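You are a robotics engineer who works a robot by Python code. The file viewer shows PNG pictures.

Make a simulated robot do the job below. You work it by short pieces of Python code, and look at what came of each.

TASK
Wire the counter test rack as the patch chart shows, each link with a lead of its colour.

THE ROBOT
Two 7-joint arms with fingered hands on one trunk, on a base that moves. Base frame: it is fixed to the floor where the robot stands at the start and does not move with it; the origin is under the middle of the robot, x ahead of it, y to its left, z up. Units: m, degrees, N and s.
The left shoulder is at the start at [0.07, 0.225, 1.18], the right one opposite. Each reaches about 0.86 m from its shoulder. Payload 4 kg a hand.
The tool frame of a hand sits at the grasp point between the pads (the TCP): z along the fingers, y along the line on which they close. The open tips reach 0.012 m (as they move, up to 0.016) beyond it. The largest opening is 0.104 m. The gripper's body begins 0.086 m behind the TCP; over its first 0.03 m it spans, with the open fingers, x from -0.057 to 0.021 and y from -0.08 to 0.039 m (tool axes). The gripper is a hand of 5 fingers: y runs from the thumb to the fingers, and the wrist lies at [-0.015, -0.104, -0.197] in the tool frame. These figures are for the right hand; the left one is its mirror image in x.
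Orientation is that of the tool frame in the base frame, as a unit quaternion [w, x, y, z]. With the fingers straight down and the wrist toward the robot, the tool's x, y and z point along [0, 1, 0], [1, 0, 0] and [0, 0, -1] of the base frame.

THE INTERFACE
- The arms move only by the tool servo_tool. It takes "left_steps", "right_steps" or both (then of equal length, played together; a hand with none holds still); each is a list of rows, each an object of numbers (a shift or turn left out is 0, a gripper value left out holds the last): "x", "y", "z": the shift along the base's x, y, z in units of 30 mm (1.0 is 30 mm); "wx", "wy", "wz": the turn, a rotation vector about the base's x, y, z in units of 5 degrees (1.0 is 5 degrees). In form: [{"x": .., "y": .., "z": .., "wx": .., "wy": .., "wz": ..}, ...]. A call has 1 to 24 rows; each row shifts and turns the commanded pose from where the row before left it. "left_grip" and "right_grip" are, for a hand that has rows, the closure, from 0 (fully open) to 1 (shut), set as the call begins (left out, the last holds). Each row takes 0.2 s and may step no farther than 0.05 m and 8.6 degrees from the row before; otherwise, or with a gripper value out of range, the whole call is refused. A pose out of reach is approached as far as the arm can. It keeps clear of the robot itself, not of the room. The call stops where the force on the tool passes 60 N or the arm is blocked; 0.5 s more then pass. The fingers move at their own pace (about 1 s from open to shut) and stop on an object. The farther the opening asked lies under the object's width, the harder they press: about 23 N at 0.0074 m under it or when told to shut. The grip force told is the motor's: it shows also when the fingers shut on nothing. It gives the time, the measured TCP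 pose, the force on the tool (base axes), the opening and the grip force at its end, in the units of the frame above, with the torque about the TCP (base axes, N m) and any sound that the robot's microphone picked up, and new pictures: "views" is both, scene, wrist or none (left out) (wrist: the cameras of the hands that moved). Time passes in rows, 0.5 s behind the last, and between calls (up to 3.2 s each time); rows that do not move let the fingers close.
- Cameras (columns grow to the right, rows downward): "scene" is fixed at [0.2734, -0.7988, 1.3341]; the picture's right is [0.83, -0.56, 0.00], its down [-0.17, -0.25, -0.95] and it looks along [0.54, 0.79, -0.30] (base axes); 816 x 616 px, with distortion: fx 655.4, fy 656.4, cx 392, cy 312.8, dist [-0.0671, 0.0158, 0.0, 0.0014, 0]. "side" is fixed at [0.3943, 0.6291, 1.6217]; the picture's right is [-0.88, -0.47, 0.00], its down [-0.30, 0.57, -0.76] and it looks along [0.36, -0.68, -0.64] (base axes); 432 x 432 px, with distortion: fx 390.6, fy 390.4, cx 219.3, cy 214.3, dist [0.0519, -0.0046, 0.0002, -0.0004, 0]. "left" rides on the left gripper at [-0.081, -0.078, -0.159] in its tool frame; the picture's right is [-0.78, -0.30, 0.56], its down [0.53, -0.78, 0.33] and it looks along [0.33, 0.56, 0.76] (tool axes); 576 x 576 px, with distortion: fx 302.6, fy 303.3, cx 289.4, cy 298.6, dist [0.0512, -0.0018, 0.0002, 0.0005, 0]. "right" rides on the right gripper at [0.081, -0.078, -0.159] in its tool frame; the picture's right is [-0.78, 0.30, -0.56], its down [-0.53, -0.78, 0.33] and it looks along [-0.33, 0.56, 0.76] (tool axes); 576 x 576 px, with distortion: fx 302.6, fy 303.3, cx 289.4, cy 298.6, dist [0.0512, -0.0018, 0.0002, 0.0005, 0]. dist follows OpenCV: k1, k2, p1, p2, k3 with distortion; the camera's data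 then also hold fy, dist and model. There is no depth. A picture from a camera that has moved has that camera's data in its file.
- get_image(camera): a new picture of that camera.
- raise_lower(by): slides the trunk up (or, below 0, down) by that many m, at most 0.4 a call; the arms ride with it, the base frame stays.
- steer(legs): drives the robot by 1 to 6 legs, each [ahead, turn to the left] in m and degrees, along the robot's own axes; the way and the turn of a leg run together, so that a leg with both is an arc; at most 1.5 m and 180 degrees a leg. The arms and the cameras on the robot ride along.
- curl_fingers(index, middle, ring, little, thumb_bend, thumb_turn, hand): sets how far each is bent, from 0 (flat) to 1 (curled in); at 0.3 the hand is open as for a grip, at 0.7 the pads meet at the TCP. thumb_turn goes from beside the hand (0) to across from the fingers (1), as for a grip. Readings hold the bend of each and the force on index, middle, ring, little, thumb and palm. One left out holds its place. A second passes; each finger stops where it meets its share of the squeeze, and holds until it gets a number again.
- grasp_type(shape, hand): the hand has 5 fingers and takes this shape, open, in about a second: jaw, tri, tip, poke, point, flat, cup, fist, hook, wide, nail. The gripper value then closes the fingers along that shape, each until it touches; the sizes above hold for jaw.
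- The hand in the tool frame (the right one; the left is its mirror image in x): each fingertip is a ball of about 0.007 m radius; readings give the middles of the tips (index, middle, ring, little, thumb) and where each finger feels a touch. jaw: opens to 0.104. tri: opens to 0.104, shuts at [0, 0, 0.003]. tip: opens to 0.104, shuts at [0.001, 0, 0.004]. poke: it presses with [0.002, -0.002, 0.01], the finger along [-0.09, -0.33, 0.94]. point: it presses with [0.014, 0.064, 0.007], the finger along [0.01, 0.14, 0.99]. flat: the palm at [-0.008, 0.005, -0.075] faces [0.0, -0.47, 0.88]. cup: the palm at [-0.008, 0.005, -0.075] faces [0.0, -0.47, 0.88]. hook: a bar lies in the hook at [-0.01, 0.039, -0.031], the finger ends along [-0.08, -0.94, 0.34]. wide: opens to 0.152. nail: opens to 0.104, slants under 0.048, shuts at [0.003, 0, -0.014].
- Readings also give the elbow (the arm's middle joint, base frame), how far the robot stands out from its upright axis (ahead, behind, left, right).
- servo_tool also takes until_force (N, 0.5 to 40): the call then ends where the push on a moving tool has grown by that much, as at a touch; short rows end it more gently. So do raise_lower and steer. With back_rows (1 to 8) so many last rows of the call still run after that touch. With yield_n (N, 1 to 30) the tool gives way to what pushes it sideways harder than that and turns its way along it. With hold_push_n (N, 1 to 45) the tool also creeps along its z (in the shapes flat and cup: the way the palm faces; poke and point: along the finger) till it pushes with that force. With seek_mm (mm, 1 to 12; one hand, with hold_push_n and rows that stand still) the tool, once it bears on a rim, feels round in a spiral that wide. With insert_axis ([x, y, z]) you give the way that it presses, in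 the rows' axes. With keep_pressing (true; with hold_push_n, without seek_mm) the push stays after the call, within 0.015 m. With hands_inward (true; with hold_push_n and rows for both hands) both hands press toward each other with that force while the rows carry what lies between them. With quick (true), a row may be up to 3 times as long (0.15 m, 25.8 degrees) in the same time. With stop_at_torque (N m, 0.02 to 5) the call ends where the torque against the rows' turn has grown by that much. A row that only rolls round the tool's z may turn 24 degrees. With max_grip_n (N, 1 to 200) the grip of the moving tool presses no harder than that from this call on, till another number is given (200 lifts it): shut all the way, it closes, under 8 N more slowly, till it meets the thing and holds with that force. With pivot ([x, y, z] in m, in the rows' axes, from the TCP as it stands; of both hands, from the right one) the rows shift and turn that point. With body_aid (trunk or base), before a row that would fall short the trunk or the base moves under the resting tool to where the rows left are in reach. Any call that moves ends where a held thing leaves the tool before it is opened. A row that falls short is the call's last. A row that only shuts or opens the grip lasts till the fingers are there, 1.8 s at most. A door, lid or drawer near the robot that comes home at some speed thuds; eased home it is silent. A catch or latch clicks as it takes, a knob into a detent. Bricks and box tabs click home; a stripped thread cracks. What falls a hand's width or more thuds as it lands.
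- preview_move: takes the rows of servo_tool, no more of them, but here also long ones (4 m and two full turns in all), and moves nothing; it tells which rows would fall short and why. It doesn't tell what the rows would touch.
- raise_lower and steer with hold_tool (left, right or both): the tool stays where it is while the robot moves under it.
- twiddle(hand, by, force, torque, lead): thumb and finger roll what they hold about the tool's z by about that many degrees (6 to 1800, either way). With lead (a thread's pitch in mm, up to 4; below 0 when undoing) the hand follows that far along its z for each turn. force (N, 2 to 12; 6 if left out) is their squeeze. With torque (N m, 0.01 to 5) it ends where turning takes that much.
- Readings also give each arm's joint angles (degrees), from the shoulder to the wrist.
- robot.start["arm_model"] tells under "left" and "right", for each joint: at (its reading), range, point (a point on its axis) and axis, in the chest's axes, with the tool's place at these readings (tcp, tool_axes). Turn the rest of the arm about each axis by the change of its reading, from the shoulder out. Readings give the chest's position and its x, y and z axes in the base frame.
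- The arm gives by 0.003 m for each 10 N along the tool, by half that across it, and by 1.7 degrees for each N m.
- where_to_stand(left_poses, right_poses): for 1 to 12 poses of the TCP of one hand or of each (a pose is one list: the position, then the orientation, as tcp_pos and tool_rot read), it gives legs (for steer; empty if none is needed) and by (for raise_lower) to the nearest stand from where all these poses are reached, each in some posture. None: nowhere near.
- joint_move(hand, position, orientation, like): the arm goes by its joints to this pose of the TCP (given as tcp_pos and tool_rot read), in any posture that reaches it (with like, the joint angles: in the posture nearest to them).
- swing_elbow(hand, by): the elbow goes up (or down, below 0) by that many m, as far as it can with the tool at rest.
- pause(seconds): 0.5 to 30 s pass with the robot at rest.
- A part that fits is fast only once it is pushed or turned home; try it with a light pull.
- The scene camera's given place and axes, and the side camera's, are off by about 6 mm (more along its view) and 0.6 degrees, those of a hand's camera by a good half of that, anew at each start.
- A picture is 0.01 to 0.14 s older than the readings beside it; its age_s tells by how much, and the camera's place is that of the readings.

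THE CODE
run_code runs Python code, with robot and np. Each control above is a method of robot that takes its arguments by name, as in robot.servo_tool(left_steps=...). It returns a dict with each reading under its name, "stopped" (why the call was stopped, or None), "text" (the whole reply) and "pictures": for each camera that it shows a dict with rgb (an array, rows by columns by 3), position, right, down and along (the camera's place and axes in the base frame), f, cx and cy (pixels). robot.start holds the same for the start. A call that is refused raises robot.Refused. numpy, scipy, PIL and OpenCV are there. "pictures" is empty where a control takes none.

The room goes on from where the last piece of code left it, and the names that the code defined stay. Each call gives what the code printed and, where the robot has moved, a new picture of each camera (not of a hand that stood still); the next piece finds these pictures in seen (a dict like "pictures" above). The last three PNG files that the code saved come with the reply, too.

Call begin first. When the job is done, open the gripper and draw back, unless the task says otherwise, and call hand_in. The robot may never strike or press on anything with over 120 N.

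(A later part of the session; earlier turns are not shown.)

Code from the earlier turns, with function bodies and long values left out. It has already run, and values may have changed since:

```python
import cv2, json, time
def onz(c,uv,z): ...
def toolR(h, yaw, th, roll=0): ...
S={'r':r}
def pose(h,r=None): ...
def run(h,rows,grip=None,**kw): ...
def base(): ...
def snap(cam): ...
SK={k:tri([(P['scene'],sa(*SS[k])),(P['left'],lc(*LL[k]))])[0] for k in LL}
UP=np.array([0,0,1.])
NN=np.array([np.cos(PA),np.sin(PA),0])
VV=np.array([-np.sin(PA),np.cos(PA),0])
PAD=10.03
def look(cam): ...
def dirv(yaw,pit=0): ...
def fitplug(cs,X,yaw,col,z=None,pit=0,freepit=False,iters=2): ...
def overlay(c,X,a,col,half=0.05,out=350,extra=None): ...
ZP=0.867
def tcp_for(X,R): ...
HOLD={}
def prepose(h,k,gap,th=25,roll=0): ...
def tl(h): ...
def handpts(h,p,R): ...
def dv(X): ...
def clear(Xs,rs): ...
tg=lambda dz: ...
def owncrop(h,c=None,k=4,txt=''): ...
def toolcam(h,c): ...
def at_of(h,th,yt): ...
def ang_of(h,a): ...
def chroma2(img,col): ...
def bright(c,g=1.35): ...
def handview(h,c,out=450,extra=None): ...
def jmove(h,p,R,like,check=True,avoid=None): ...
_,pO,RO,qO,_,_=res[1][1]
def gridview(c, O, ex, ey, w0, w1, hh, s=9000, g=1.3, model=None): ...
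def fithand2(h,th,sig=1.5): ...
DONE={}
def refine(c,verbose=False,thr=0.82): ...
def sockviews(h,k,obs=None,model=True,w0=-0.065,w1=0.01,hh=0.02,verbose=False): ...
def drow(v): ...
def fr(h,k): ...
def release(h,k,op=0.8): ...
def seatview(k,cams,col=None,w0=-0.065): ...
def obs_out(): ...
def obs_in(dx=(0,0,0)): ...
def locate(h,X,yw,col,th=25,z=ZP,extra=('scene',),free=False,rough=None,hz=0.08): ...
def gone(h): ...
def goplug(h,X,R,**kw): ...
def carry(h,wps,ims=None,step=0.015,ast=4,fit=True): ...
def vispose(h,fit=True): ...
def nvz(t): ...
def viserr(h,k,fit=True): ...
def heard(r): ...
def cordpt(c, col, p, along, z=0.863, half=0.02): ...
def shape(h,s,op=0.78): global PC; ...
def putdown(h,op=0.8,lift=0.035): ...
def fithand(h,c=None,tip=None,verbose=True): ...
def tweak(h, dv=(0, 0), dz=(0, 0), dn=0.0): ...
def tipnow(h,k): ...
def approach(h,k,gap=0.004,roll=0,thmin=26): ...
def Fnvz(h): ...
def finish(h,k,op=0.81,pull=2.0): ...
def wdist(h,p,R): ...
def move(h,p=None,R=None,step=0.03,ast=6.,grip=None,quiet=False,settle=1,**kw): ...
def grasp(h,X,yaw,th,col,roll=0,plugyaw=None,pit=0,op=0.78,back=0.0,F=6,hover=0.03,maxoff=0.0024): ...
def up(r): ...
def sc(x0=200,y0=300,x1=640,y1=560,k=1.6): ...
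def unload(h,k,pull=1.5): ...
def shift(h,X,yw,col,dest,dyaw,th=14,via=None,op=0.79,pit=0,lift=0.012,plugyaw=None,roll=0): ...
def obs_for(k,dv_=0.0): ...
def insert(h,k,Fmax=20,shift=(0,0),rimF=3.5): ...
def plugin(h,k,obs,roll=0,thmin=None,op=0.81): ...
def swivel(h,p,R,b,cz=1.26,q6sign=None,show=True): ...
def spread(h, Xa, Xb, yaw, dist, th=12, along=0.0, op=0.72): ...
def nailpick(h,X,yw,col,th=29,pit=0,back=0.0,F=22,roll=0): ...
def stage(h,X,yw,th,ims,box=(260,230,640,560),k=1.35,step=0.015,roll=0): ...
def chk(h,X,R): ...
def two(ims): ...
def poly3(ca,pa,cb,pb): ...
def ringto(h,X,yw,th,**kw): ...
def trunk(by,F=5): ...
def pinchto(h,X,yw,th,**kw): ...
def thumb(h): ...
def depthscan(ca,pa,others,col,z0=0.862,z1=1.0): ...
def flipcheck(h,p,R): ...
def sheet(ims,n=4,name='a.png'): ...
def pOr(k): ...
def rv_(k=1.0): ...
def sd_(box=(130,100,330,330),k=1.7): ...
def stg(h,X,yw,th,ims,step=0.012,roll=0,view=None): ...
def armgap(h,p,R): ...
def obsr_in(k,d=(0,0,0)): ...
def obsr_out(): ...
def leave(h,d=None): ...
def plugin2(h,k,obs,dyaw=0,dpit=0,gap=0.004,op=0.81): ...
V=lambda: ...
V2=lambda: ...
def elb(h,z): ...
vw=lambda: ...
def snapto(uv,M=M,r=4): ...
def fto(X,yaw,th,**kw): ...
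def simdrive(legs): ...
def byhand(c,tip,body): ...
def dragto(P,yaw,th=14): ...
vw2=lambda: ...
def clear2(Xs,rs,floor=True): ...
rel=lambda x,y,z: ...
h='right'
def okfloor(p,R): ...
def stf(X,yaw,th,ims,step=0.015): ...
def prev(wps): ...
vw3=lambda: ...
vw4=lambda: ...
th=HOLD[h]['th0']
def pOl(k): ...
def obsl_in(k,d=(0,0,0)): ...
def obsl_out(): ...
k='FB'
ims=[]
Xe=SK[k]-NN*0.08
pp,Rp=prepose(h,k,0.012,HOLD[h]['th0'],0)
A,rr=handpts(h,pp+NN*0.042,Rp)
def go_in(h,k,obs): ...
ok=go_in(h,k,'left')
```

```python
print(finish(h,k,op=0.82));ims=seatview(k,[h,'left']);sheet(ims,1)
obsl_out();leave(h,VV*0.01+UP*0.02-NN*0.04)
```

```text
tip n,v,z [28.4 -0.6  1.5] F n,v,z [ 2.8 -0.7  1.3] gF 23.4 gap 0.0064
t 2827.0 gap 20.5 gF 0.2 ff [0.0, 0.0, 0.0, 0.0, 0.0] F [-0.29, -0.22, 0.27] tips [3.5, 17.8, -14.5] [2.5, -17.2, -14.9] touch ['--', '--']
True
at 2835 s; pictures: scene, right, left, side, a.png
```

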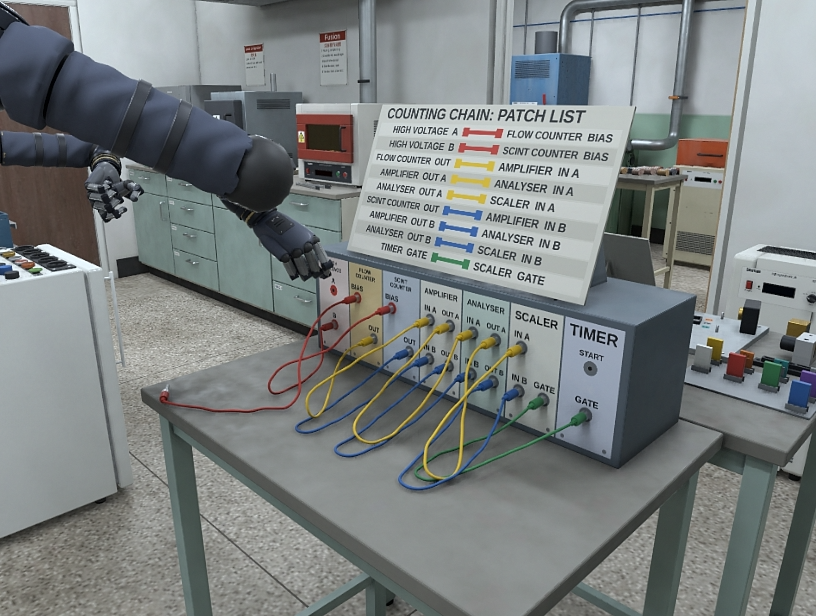

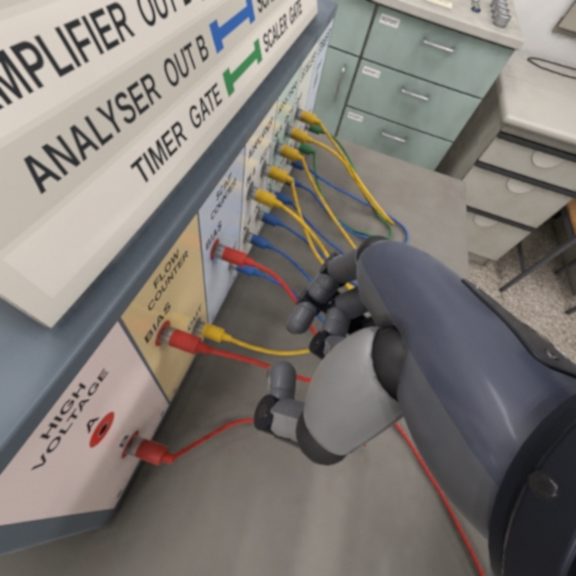

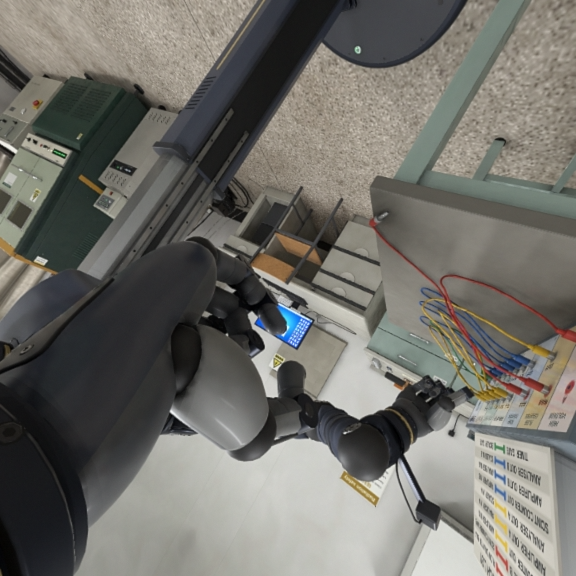

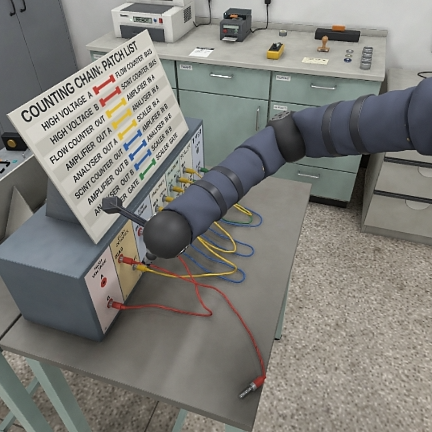

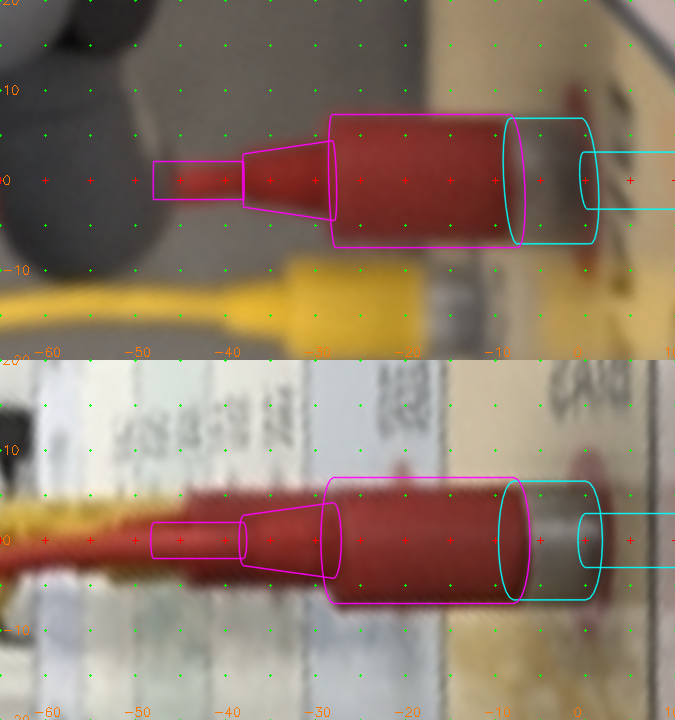

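```python
cs_=look('scene');cl_=look('left');cd_=look('side')
X0=np.ravel(onz(cs_,np.array([164.5,397.]),ZP));print(X0)
X,yw,pt,e=fitplug([cs_,cl_],X0,65,'red',z=ZP);print(X,yw,e,dv(X))
sheet([overlay(bright(c_,1.15),X,dirv(yw),'red',half=0.07,out=400) for c_ in (cs_,cl_,cd_)],3)
for back in (0,0.13):
    bb=base().copy();bb[:2]-=dirv(bb[2])[:2]*back
    for P in (X,X-dirv(yw)*0.055+UP*0.08):
        R=toolR(h,yw,27);p=tcp_for(P,R);o=swivel(h,p,R,bb,cz=1.40,q6sign=-1,show=False);print(back,[(round(float(e),2),np.round(q).astype(int).tolist()) for e,q in o[::2]])
```

```text
[0.5174 0.2569 0.867 ]
[0.517  0.2614 0.8663] 73.78925968617719 0.284669997592854 (array([0.345]), array([0.341]))
0 [(1.1, [-26, 15, -32, 108, -39, -48, 99]), (1.13, [6, 37, -75, 108, -32, -71, 135]), (1.14, [14, 38, -85, 108, -29, -75, 141])]
0 [(1.15, [-24, 39, -43, 128, -34, -65, 112]), (1.17, [0, 50, -72, 128, -31, -77, 131]), (1.2, [25, 51, -100, 128, -27, -85, 146])]
0.13 [(1.07, [-7, 9, -26, 95, -26, -49, 86]), (1.07, [-12, -4, -12, 95, -25, -42, 67]), (1.12, [14, 30, -63, 95, -19, -61, 121])]
0.13 [(1.08, [-18, 8, -15, 116, -16, -56, 68]), (1.1, [-10, 24, -30, 116, -17, -62, 89]), (1.19, [29, 47, -82, 116, -10, -72, 133])]
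at 2835 s; pictures: a.png
```

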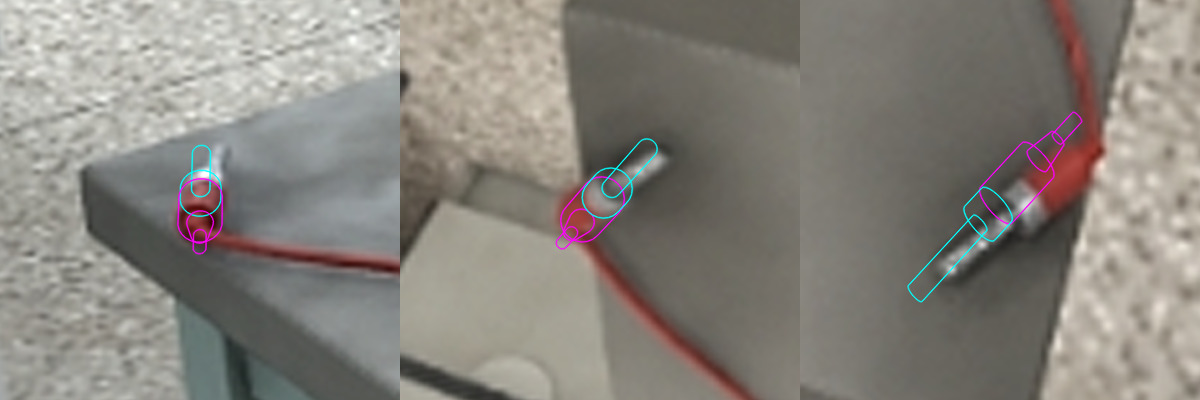

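```python
move(h,[0.72,0.19,1.06],toolR(h,45,27),until_force=4)
move(h,[0.58,0.20,1.0],toolR(h,70,27),until_force=4)
X,yw,pt,ims=locate(h,[0.517,0.26,ZP],64,'red',th=27,extra=(),rough=68);sheet(ims,2);print(S['r'][h+'_joint angles'])
```

```text
right at [0.7216 0.1931 1.0616] err 3.8mm 0.1deg F [0.7, 0.1, 0.2] q [56, 54, -87, 123, 18, -94, 148] elb z 1.29
right at [0.5807 0.2018 0.9996] err 2.0mm 0.1deg F [-0.5, 0.6, -0.2] q [46, 58, -104, 135, -10, -84, 147] elb z 1.27
plug [0.5174 0.2614 0.867 ] yaw 68.5 pit 0.0 rms 0.23 d 0.345 v 0.341
[31.5, 46.4, -109.3, 127.2, -23.9, -93.8, 155.0]
at 2847 s; pictures: scene, right, side, a.png
```

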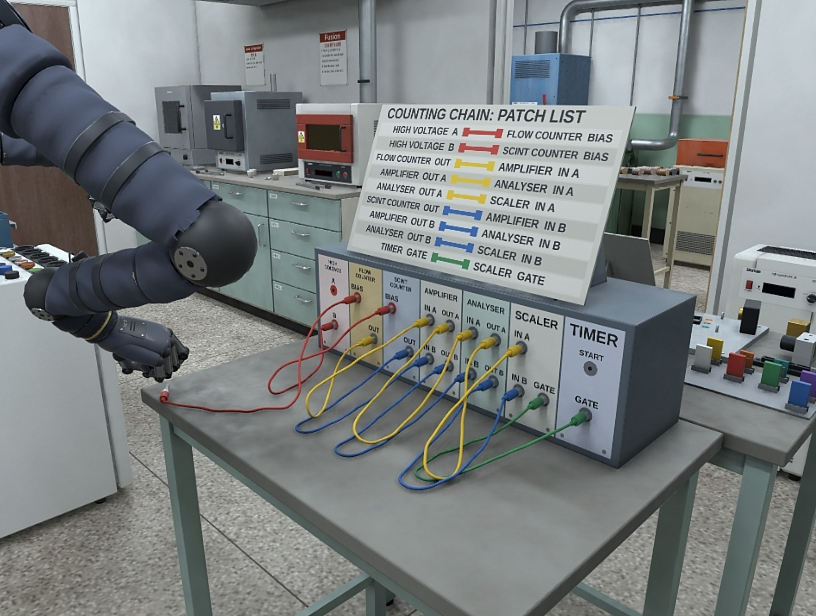

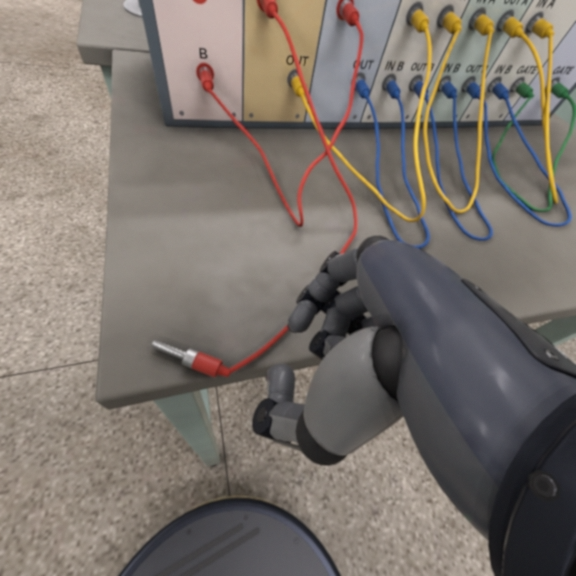

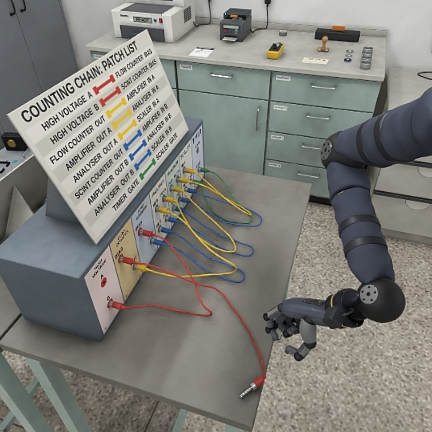

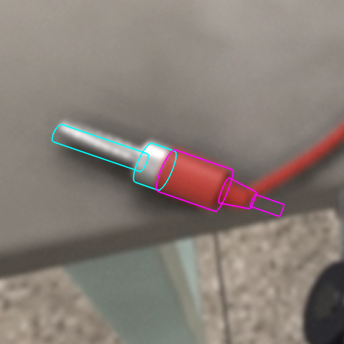

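```python
ok=nailpick(h,X,yw-1.0,'red',th=27);print(ok)
sheet([owncrop(h,snap(h)),vw4()],2)
```

```text
pinch-aim mm [-1.   0.4  0.3]
t 2852.5 gap 23.0 gF 0.1 ff [1.6, 0.1, 0.0, 0.0, 0.0] F [-0.01, -1.23, 4.01] tips [2.6, 19.4, -14.8] [1.8, -19.9, -15.8] touch [[-2.5, 21.8, -8.2], '--']
t 2854.1 gap 8.1 gF 6.3 ff [9.1, 0.0, 0.0, 0.1, 10.2] F [-0.56, -0.27, 2.37] tips [4.6, 9.0, -13.1] [2.8, -14.6, -15.5] touch [[0.9, 6.2, -11.2], [2.5, -9.7, -11.5]]
th 27.1 off 1.8
   at [0.517 0.262 0.881] F [-0.1  0.7  0.3] gF 2.6 gap 0.005 q [28, 36, -102, 110, -21, -86, 154]
t 2856.1 gap 4.5 gF 9.4 ff [11.3, 0.0, 0.0, 0.1, 11.4] F [-0.11, 0.11, -0.21] tips [2.4, 8.6, -11.9] [2.7, -14.2, -13.6] touch [[3.4, 5.1, -13.1], [3.0, -9.9, -13.9]]
True
at 2856 s; pictures: scene, right, side, a.png
```

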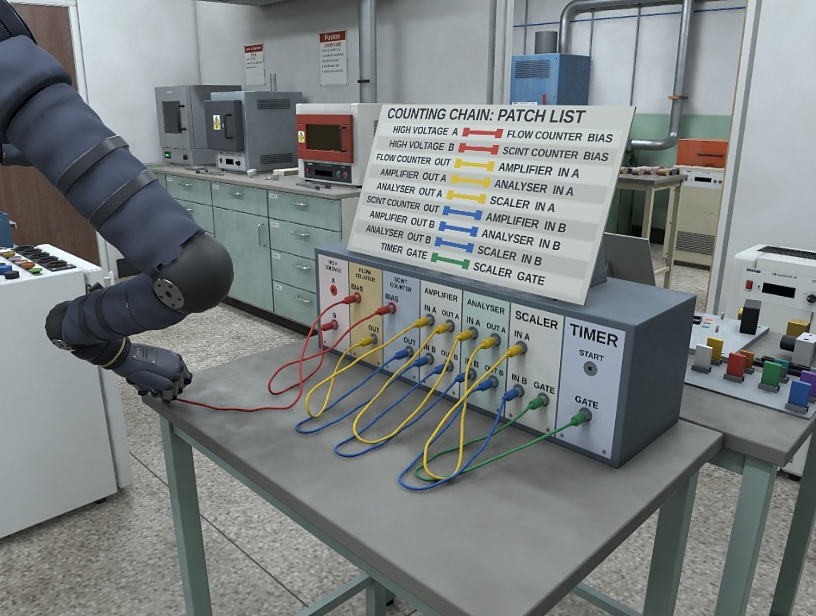

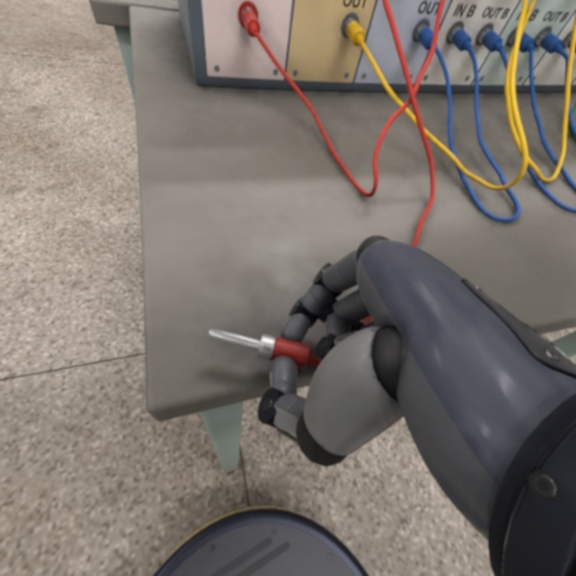

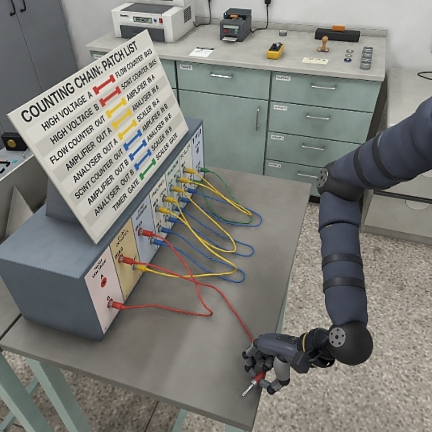

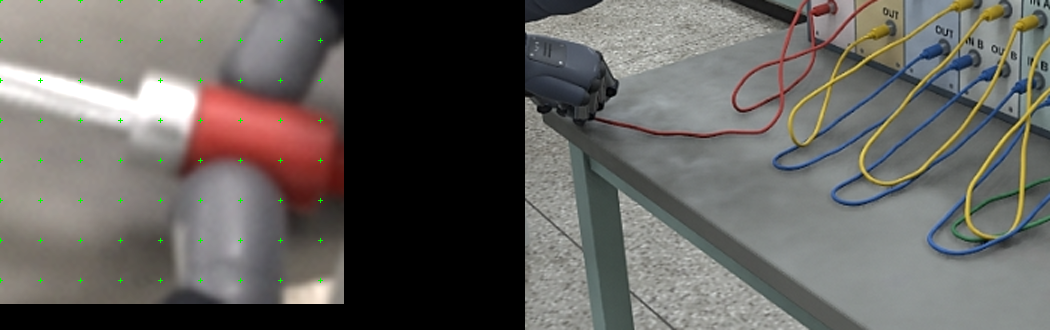

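```python
ims=[owncrop(h,snap(h))];th=HOLD[h]['th0']
ok=carry(h,[(np.array([0.57,0.27,0.885]),toolR(h,62,th))],fit=False,step=0.01);tl(h);ims.append(owncrop(h,snap(h)))
ok=ok and carry(h,[(np.array([0.63,0.275,0.89]),toolR(h,55,th))],fit=False,step=0.01);tl(h);ims.append(owncrop(h,snap(h)))
sheet(ims,3)
```

```text
at [0.574 0.268 0.886] F [ 0.  -1.1  0. ] gF 10.3 gap 0.0045 q [31, 35, -96, 106, -15, -85, 153]
t 2857.7 gap 4.5 gF 10.3 ff [11.3, 0.1, 0.1, 0.0, 11.3] F [0.0, -1.1, 0.0] tips [2.4, 8.6, -11.9] [2.7, -14.2, -13.6] touch [[3.4, 4.7, -13.4], [3.1, -8.7, -14.3]]
   at [0.628 0.276 0.889] F [-0.3  0.2 -1.1] gF 9.7 gap 0.0045 q [34, 33, -91, 100, -8, -85, 152]
t 2859.1 gap 4.5 gF 9.7 ff [11.3, 0.0, 0.1, 0.1, 11.4] F [-0.3, 0.2, -1.1] tips [2.4, 8.6, -11.9] [2.7, -14.2, -13.6] touch [[3.2, 4.9, -13.2], [2.4, -8.7, -14.0]]
at 2859 s; pictures: scene, right, side, a.png
```

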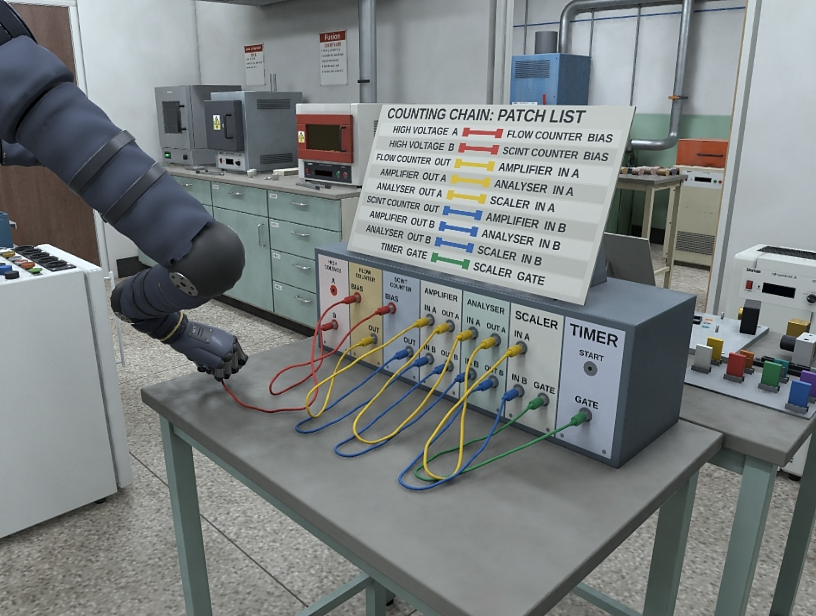

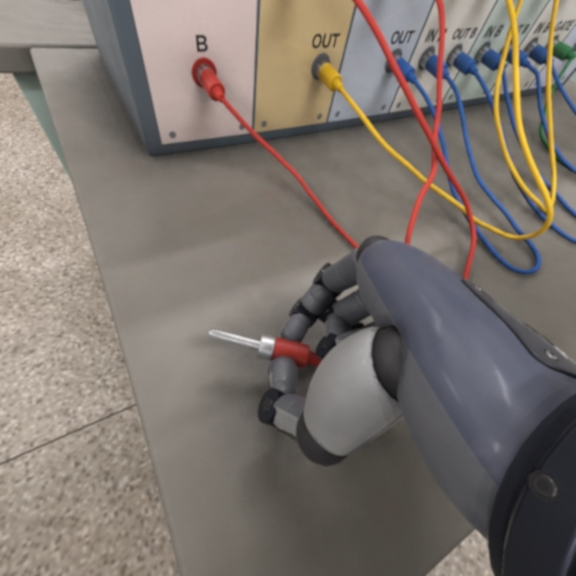

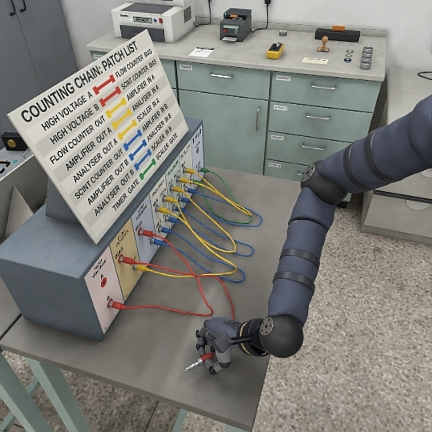

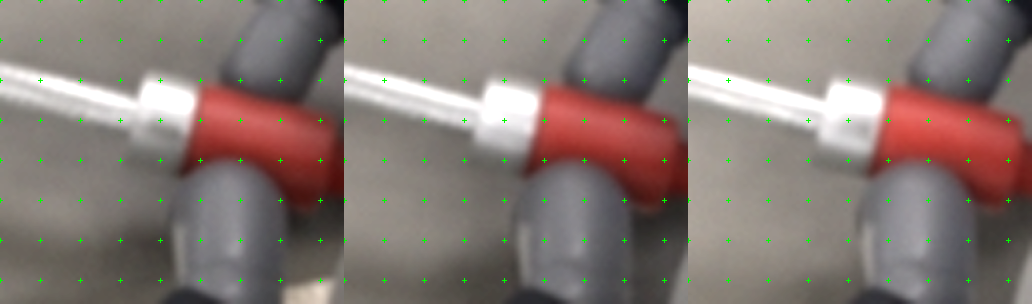

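```python
k='HVA';ims=[];Xe=SK[k]-NN*0.08
ok=stg(h,[0.69,0.275,0.96],42,th,ims,view=vw4) and stg(h,[0.755,0.268,0.995],22,th,ims,view=vw4) and stg(h,Xe,PAD,th,ims,view=vw4)
if ok and obsl_in(k): sheet(sockviews(h,k,'left',w0=-0.09),1)
```

```text
clr 0.074 wd 0.43   at [0.689 0.273 0.958] F [ 0.5  0.  -1.2] gF 9.8 gap 0.0045 q [40, 32, -83, 102, 2, -96, 151]
clr 0.09 wd 0.48   at [0.755 0.268 0.994] F [-0.9  0.3 -0.4] gF 10.1 gap 0.0045 q [45, 26, -73, 90, 10, -105, 154]
clr 0.065 wd 0.52   at [0.786 0.266 0.998] F [ 0.9  0.  -0.2] gF 10.1 gap 0.0045 q [47, 20, -69, 78, 12, -108, 158]
(True, 0.107, 0.133, [52, 17, -69, 42, 124, -85, 133]) 0.611
model tip n,v,z mm [-31.2   0.6   3.2] yaw -0.2 pitch 0.3
at 2872 s; pictures: scene, right, left, side, a.png
```

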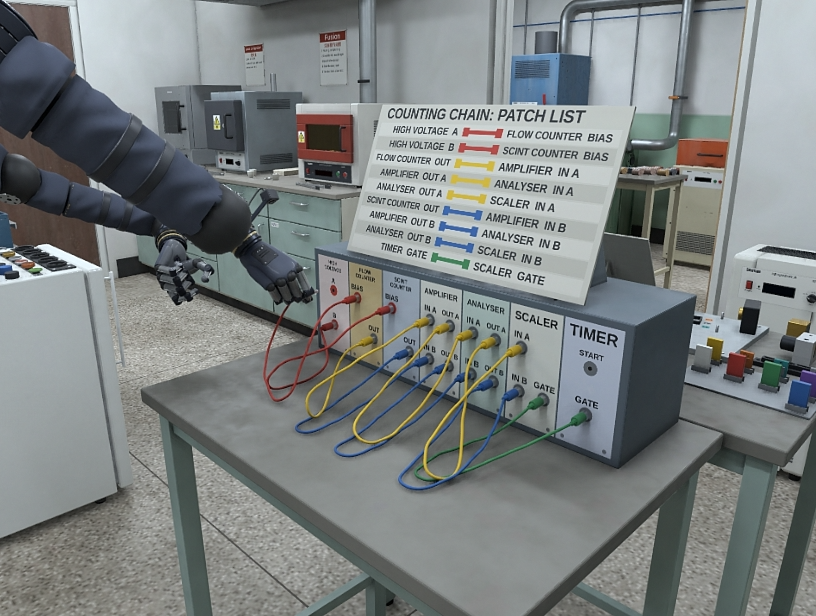

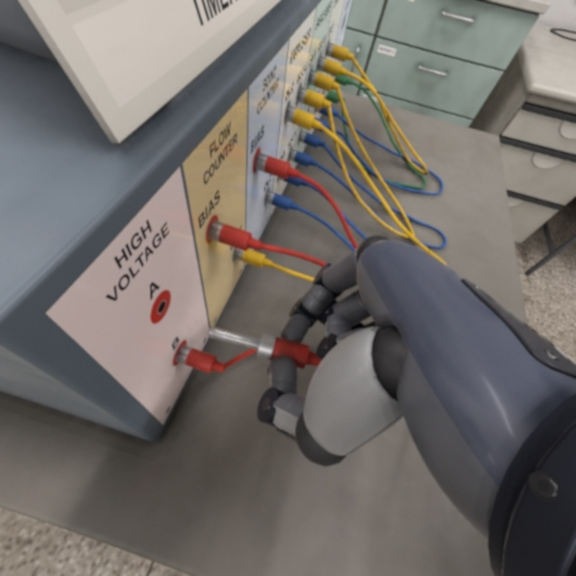

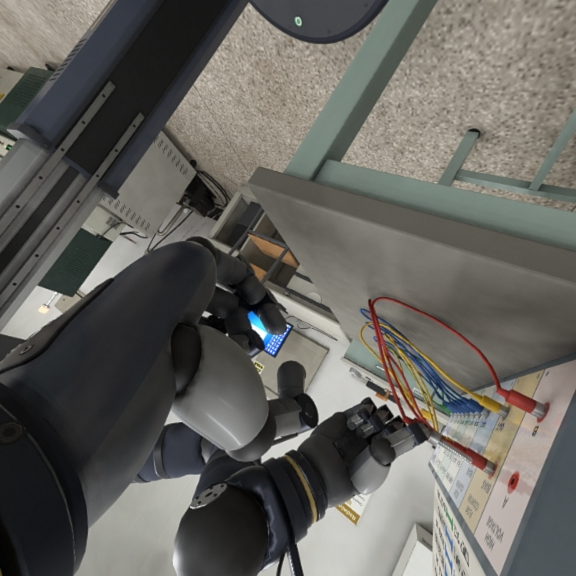

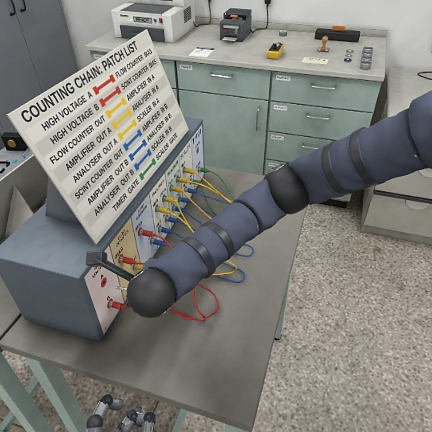

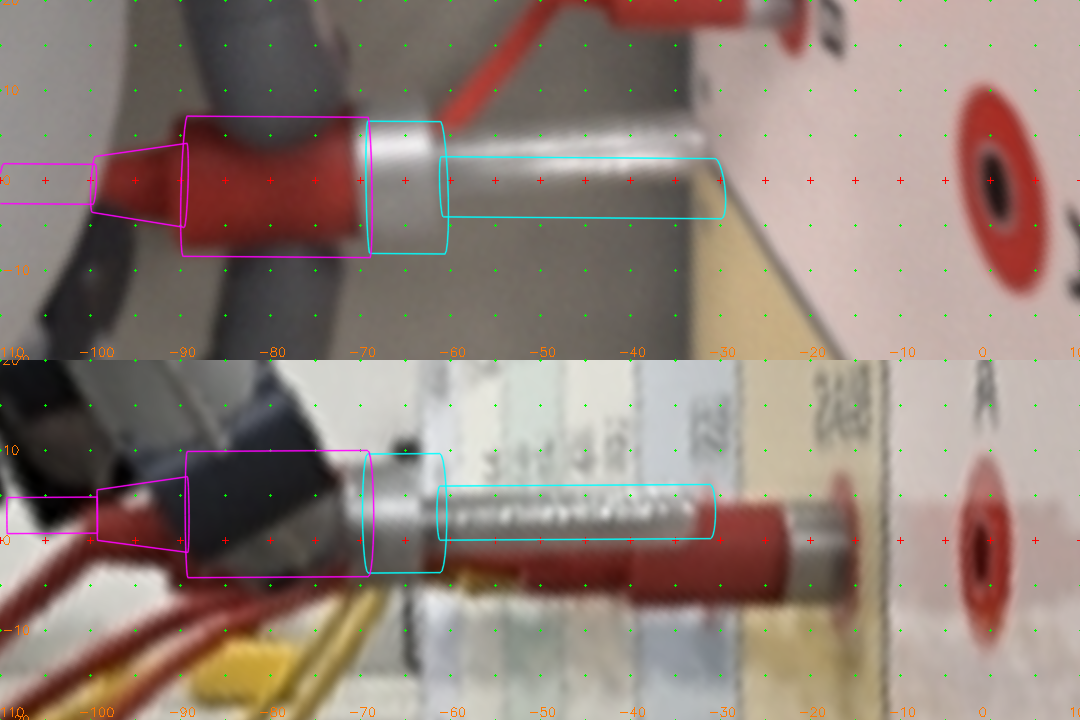

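```python
tweak(h,dv=(5.2,0.9),dz=(1.2,-0.4),dn=-1.3)
pp,Rp=prepose(h,k,0.012,HOLD[h]['th0'],0);print(armgap(h,pp,Rp));A,rr=handpts(h,pp+NN*0.042,Rp);print(np.round(clear(A,rr)*1e3),wdist(h,pp+NN*0.042,Rp))
move(h,pp,Rp,step=0.006,ast=2,until_force=3,settle=2)
sheet(sockviews(h,k,'left',w0=-0.07),1)
```

```text
now th 25.7 yt -4.6 off 1.8 y -2.9
(True, 0.108, 0.043, [49, 16, -68, 68, 13, -106, 157])
[ 4.  1. 22. 42. 67. 65. 26. 75. 16. 24. 42. 98. 77.] 0.5855463489368516
right at [0.8098 0.2668 0.9822] err 0.9mm 0.5deg F [0.1, 0.3, -0.4] q [49, 16, -67, 68, 12, -107, 157] elb z 1.20
model tip n,v,z mm [-11.5   0.6  -0.4] yaw -0.3 pitch 0.1
at 2873 s; pictures: scene, right, side, a.png
```

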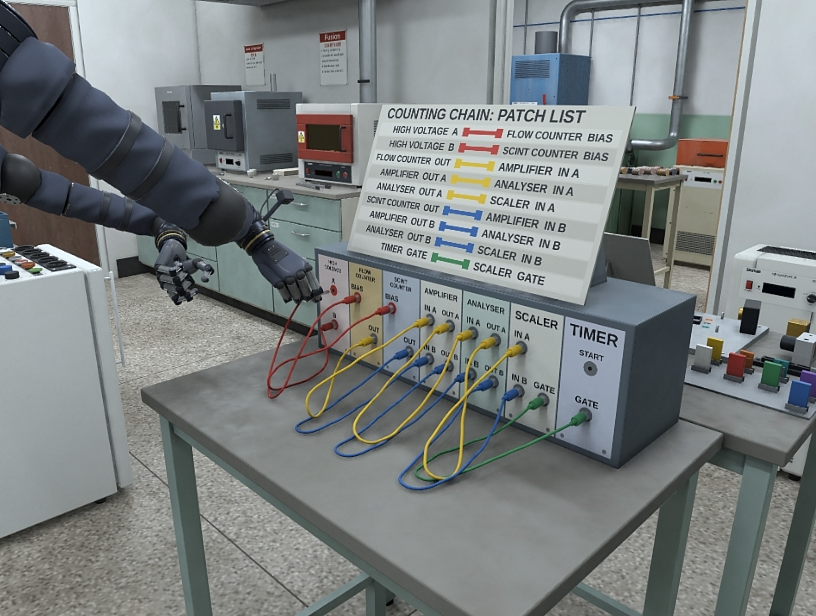

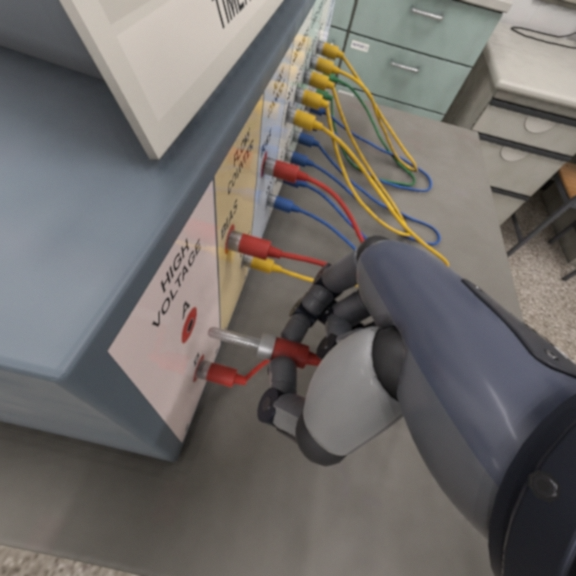

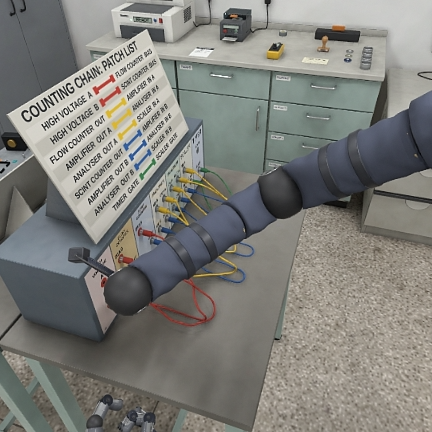

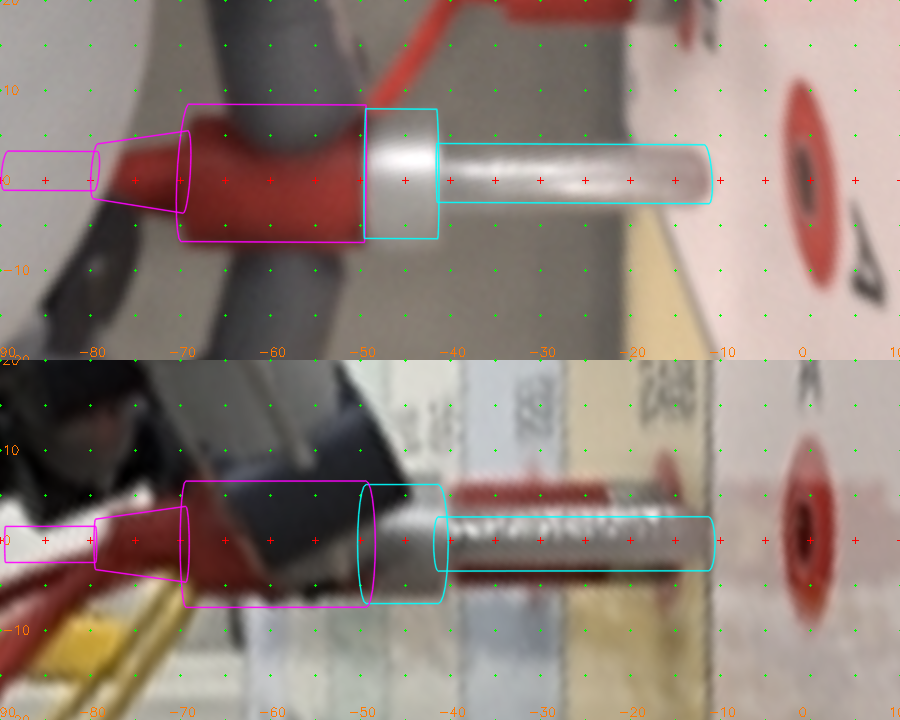

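```python
ok=go_in(h,k,'left');print(ok)
```

```text
model tip n,v,z mm [-3.   0.2  0.2] yaw -0.3 pitch 0.1
   >> heard: snap
-3.0(0.2,0.2)/0.1 -3.1(0.6,0.4)/-0.1 -0.5(1.2,1.0)/-0.2 1.2(1.5,-0.4)/-0.2 1.5(-0.1,-0.8)/-0.0 3.0(0.0,-0.7)/0.3 5.2(1.2,1.0)/0.4 9.3(1.0,-0.1)/0.1 10.1(-0.9,0.2)/2.3 15.6(-0.8,0.7)/4.3 16.7(0.4,0.0)/3.1 20.0(-0.6,-0.1)/7.3 20.4(-0.1,0.1)/9.0 21.0(-0.0,0.1)/10.7 24.1(0.1,-0.9)/9.2 25.5(0.5,-0.4)/9.2 27.2(1.3,0.2)/9.2 [29.0/9.0] [30.8/9.5] [31.0/12.3]
snap True F [-12.3   1.6  -0.2]
t 2893.0 gap 4.6 gF 23.4 ff [24.5, 0.1, 0.0, 0.1, 26.1] F [-12.43, -0.61, -0.15] tips [3.4, 8.4, -13.8] [2.2, -14.3, -15.2] touch [[2.7, 4.7, -12.9], [4.4, -8.8, -13.2]]
model tip n,v,z mm [31.   0.9 -1.6] yaw -0.0 pitch -0.1
True
at 2893 s; pictures: scene, right, side, a.png
```

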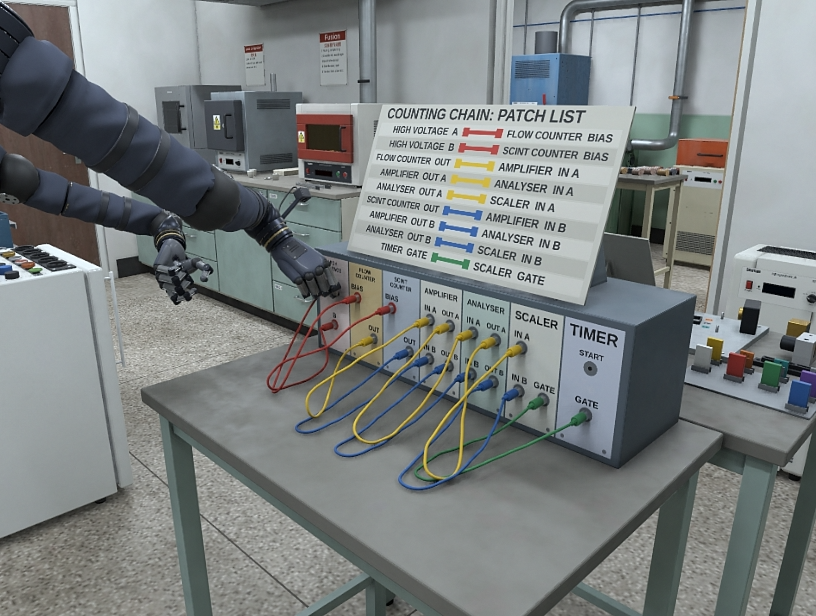

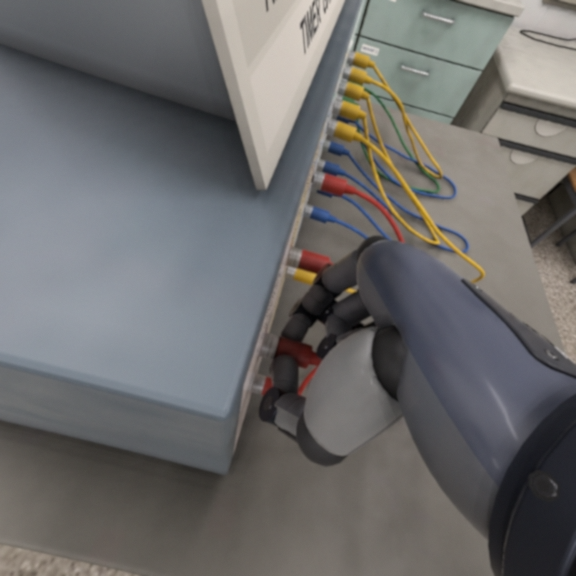

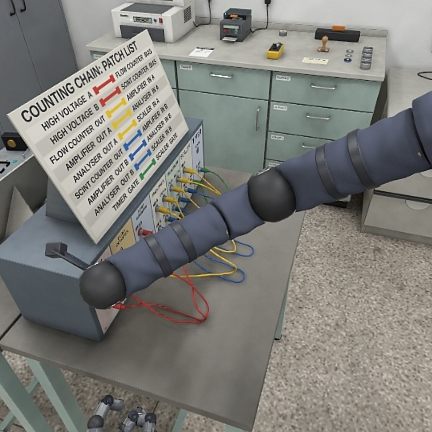

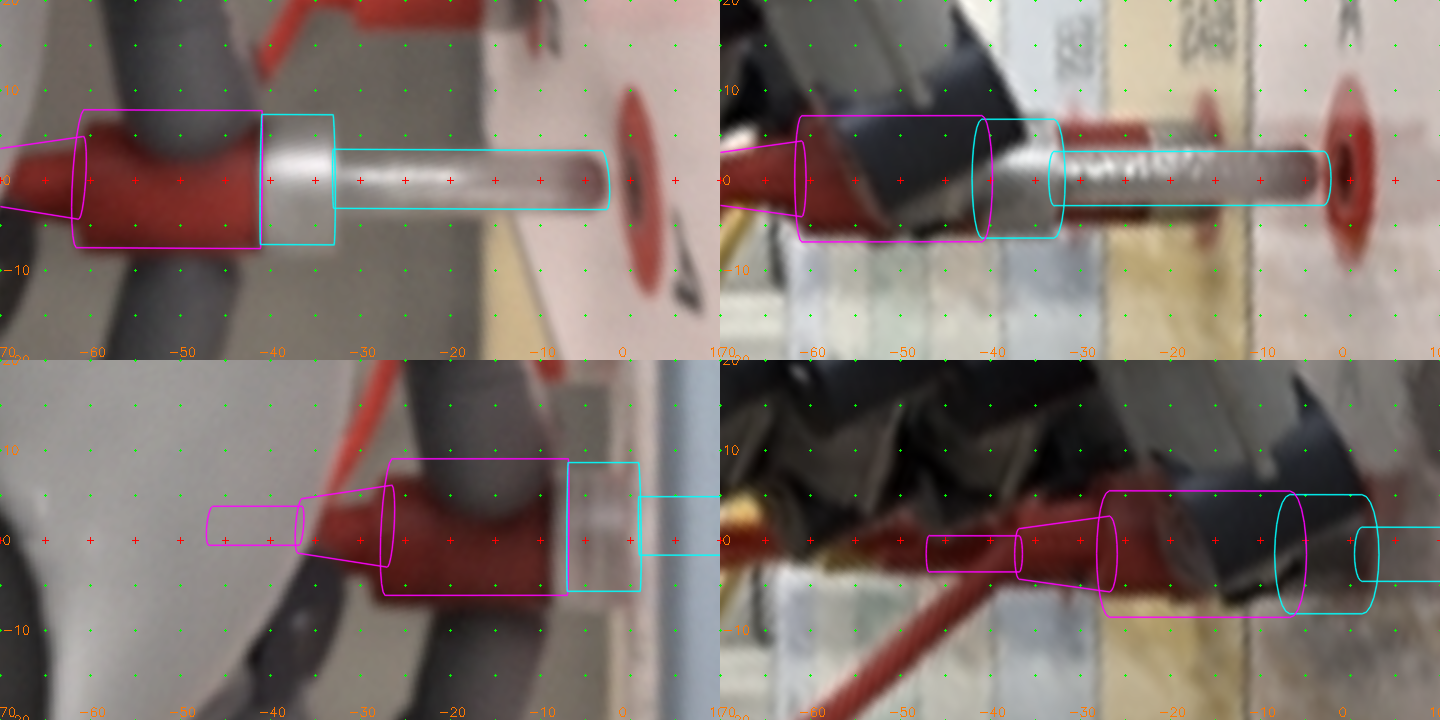

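```python
print(finish(h,k,op=0.82));ims=seatview(k,[h,'left']);sheet(ims,1)
obsl_out(); leave(h,VV*0.0+UP*0.02-NN*0.04); print(DONE,len(DONE))
```

```text
tip n,v,z [28.7  1.  -1.9] F n,v,z [ 3.   1.1 -0.5] gF 23.1 gap 0.0044
t 2898.8 gap 18.9 gF 0.2 ff [0.0, 0.0, 0.1, 0.0, 0.2] F [0.32, 0.57, -0.25] tips [3.2, 16.6, -13.6] [1.6, -17.0, -15.5] touch ['--', '--']
True
{'AIB': 'blue', 'SO': 'blue', 'AIA': 'yellow', 'FO': 'yellow', 'SB': 'red', 'HVB': 'red', 'AOB': 'blue', 'NIB': 'blue', 'AOA': 'yellow', 'NIA': 'yellow', 'NOB': 'blue', 'CIB': 'blue', 'NOA': 'yellow', 'CIA': 'yellow', 'CG': 'green', 'TG': 'green', 'FB': 'red', 'HVA': 'red'} 18
at 2907 s; pictures: scene, right, left, side, a.png
```

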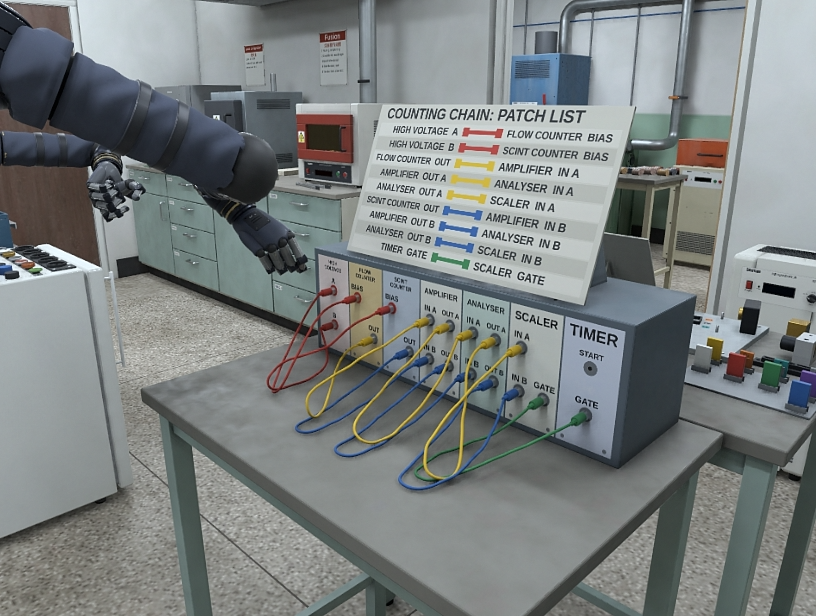

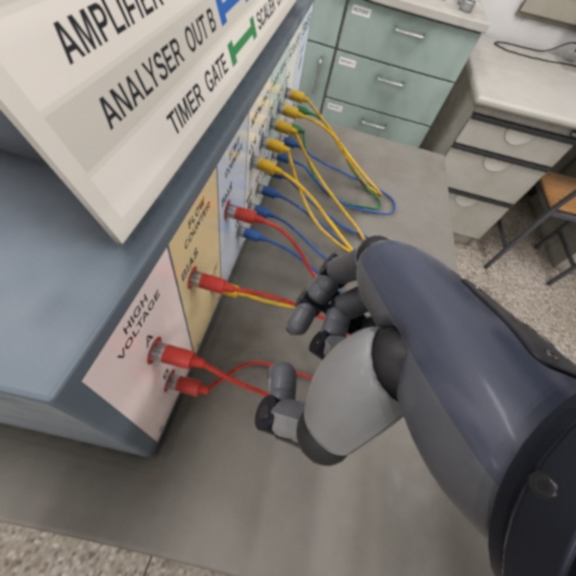

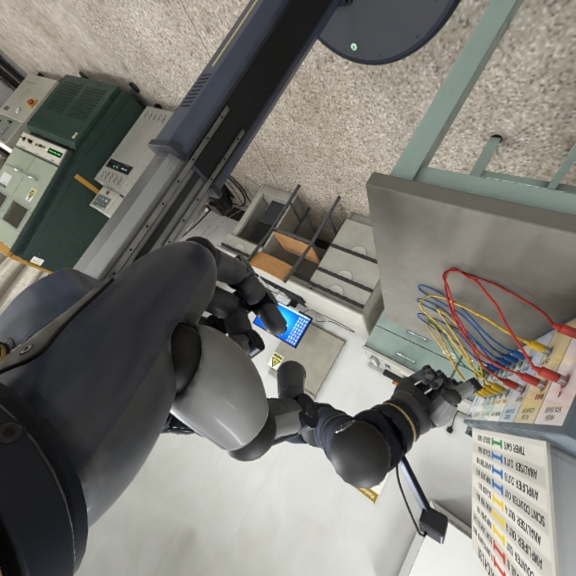

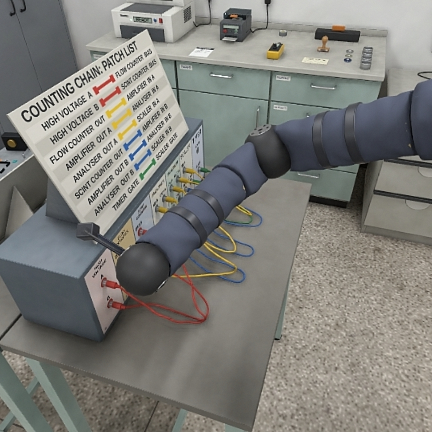

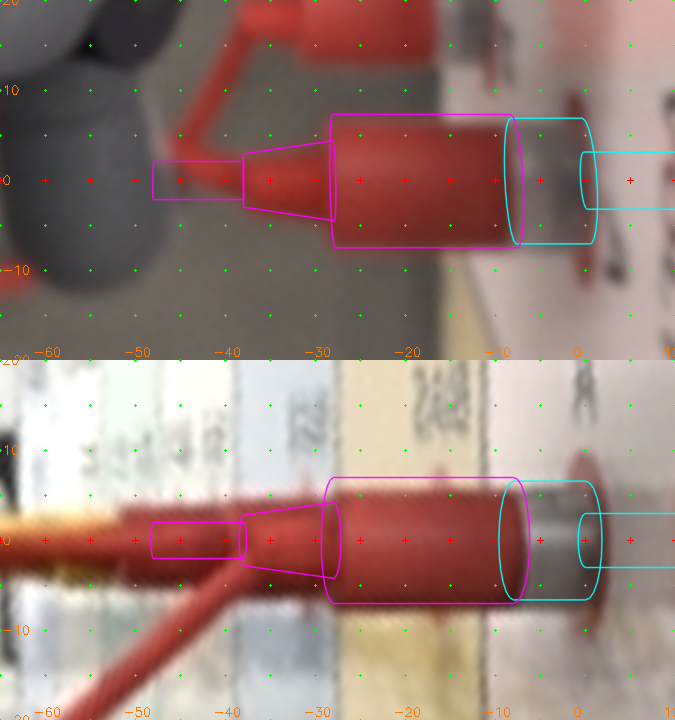

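```python
views=[]
for v in (0.17,0.02,-0.13):
    P=SK['AOB']+VV*v-NN*0.10;P[2]=1.075;R=toolR(h,PAD+8,22);p=tcp_for(P,R);g=armgap(h,p,R);print(v,g,round(wdist(h,p,R),3))
    if not g[0] or g[2]<0.03: continue
    move(h,p,R,quiet=True,until_force=4);views.append(look(h))
out=[]
for kk in ['HVA','HVB','FB','FO','SB','SO','AIA','AIB','AOA','AOB','NIA','NIB','NOA','NOB','CIA','CIB','CG','TG']:
    v=(SK[kk]-SK['AOB'])@VV;c=min(views,key=lambda c:abs((c['position']-SK['AOB'])@VV-v-(0.07 if SK[kk][2]<0.95 else 0.04)))
    im=overlay(bright(c,1.15),SK[kk]-NN*0.018,NN,DONE[kk],half=0.03,out=230);im=np.ascontiguousarray(im);cv2.putText(im,kk,(4,18),0,0.6,(255,255,255),2);out.append(im)
sheet(out,6)
```

```text
0.17 (True, 0.348, 0.083, [62, 49, -84, 104, 33, -103, 155]) 0.426
0.02 (True, 0.494, 0.083, [60, 69, -84, 104, 33, -85, 146]) 0.426
-0.13 (True, 0.59, 0.083, [57, 81, -83, 92, 37, -64, 133]) 0.475
at 2925 s; pictures: scene, right, side, a.png
```

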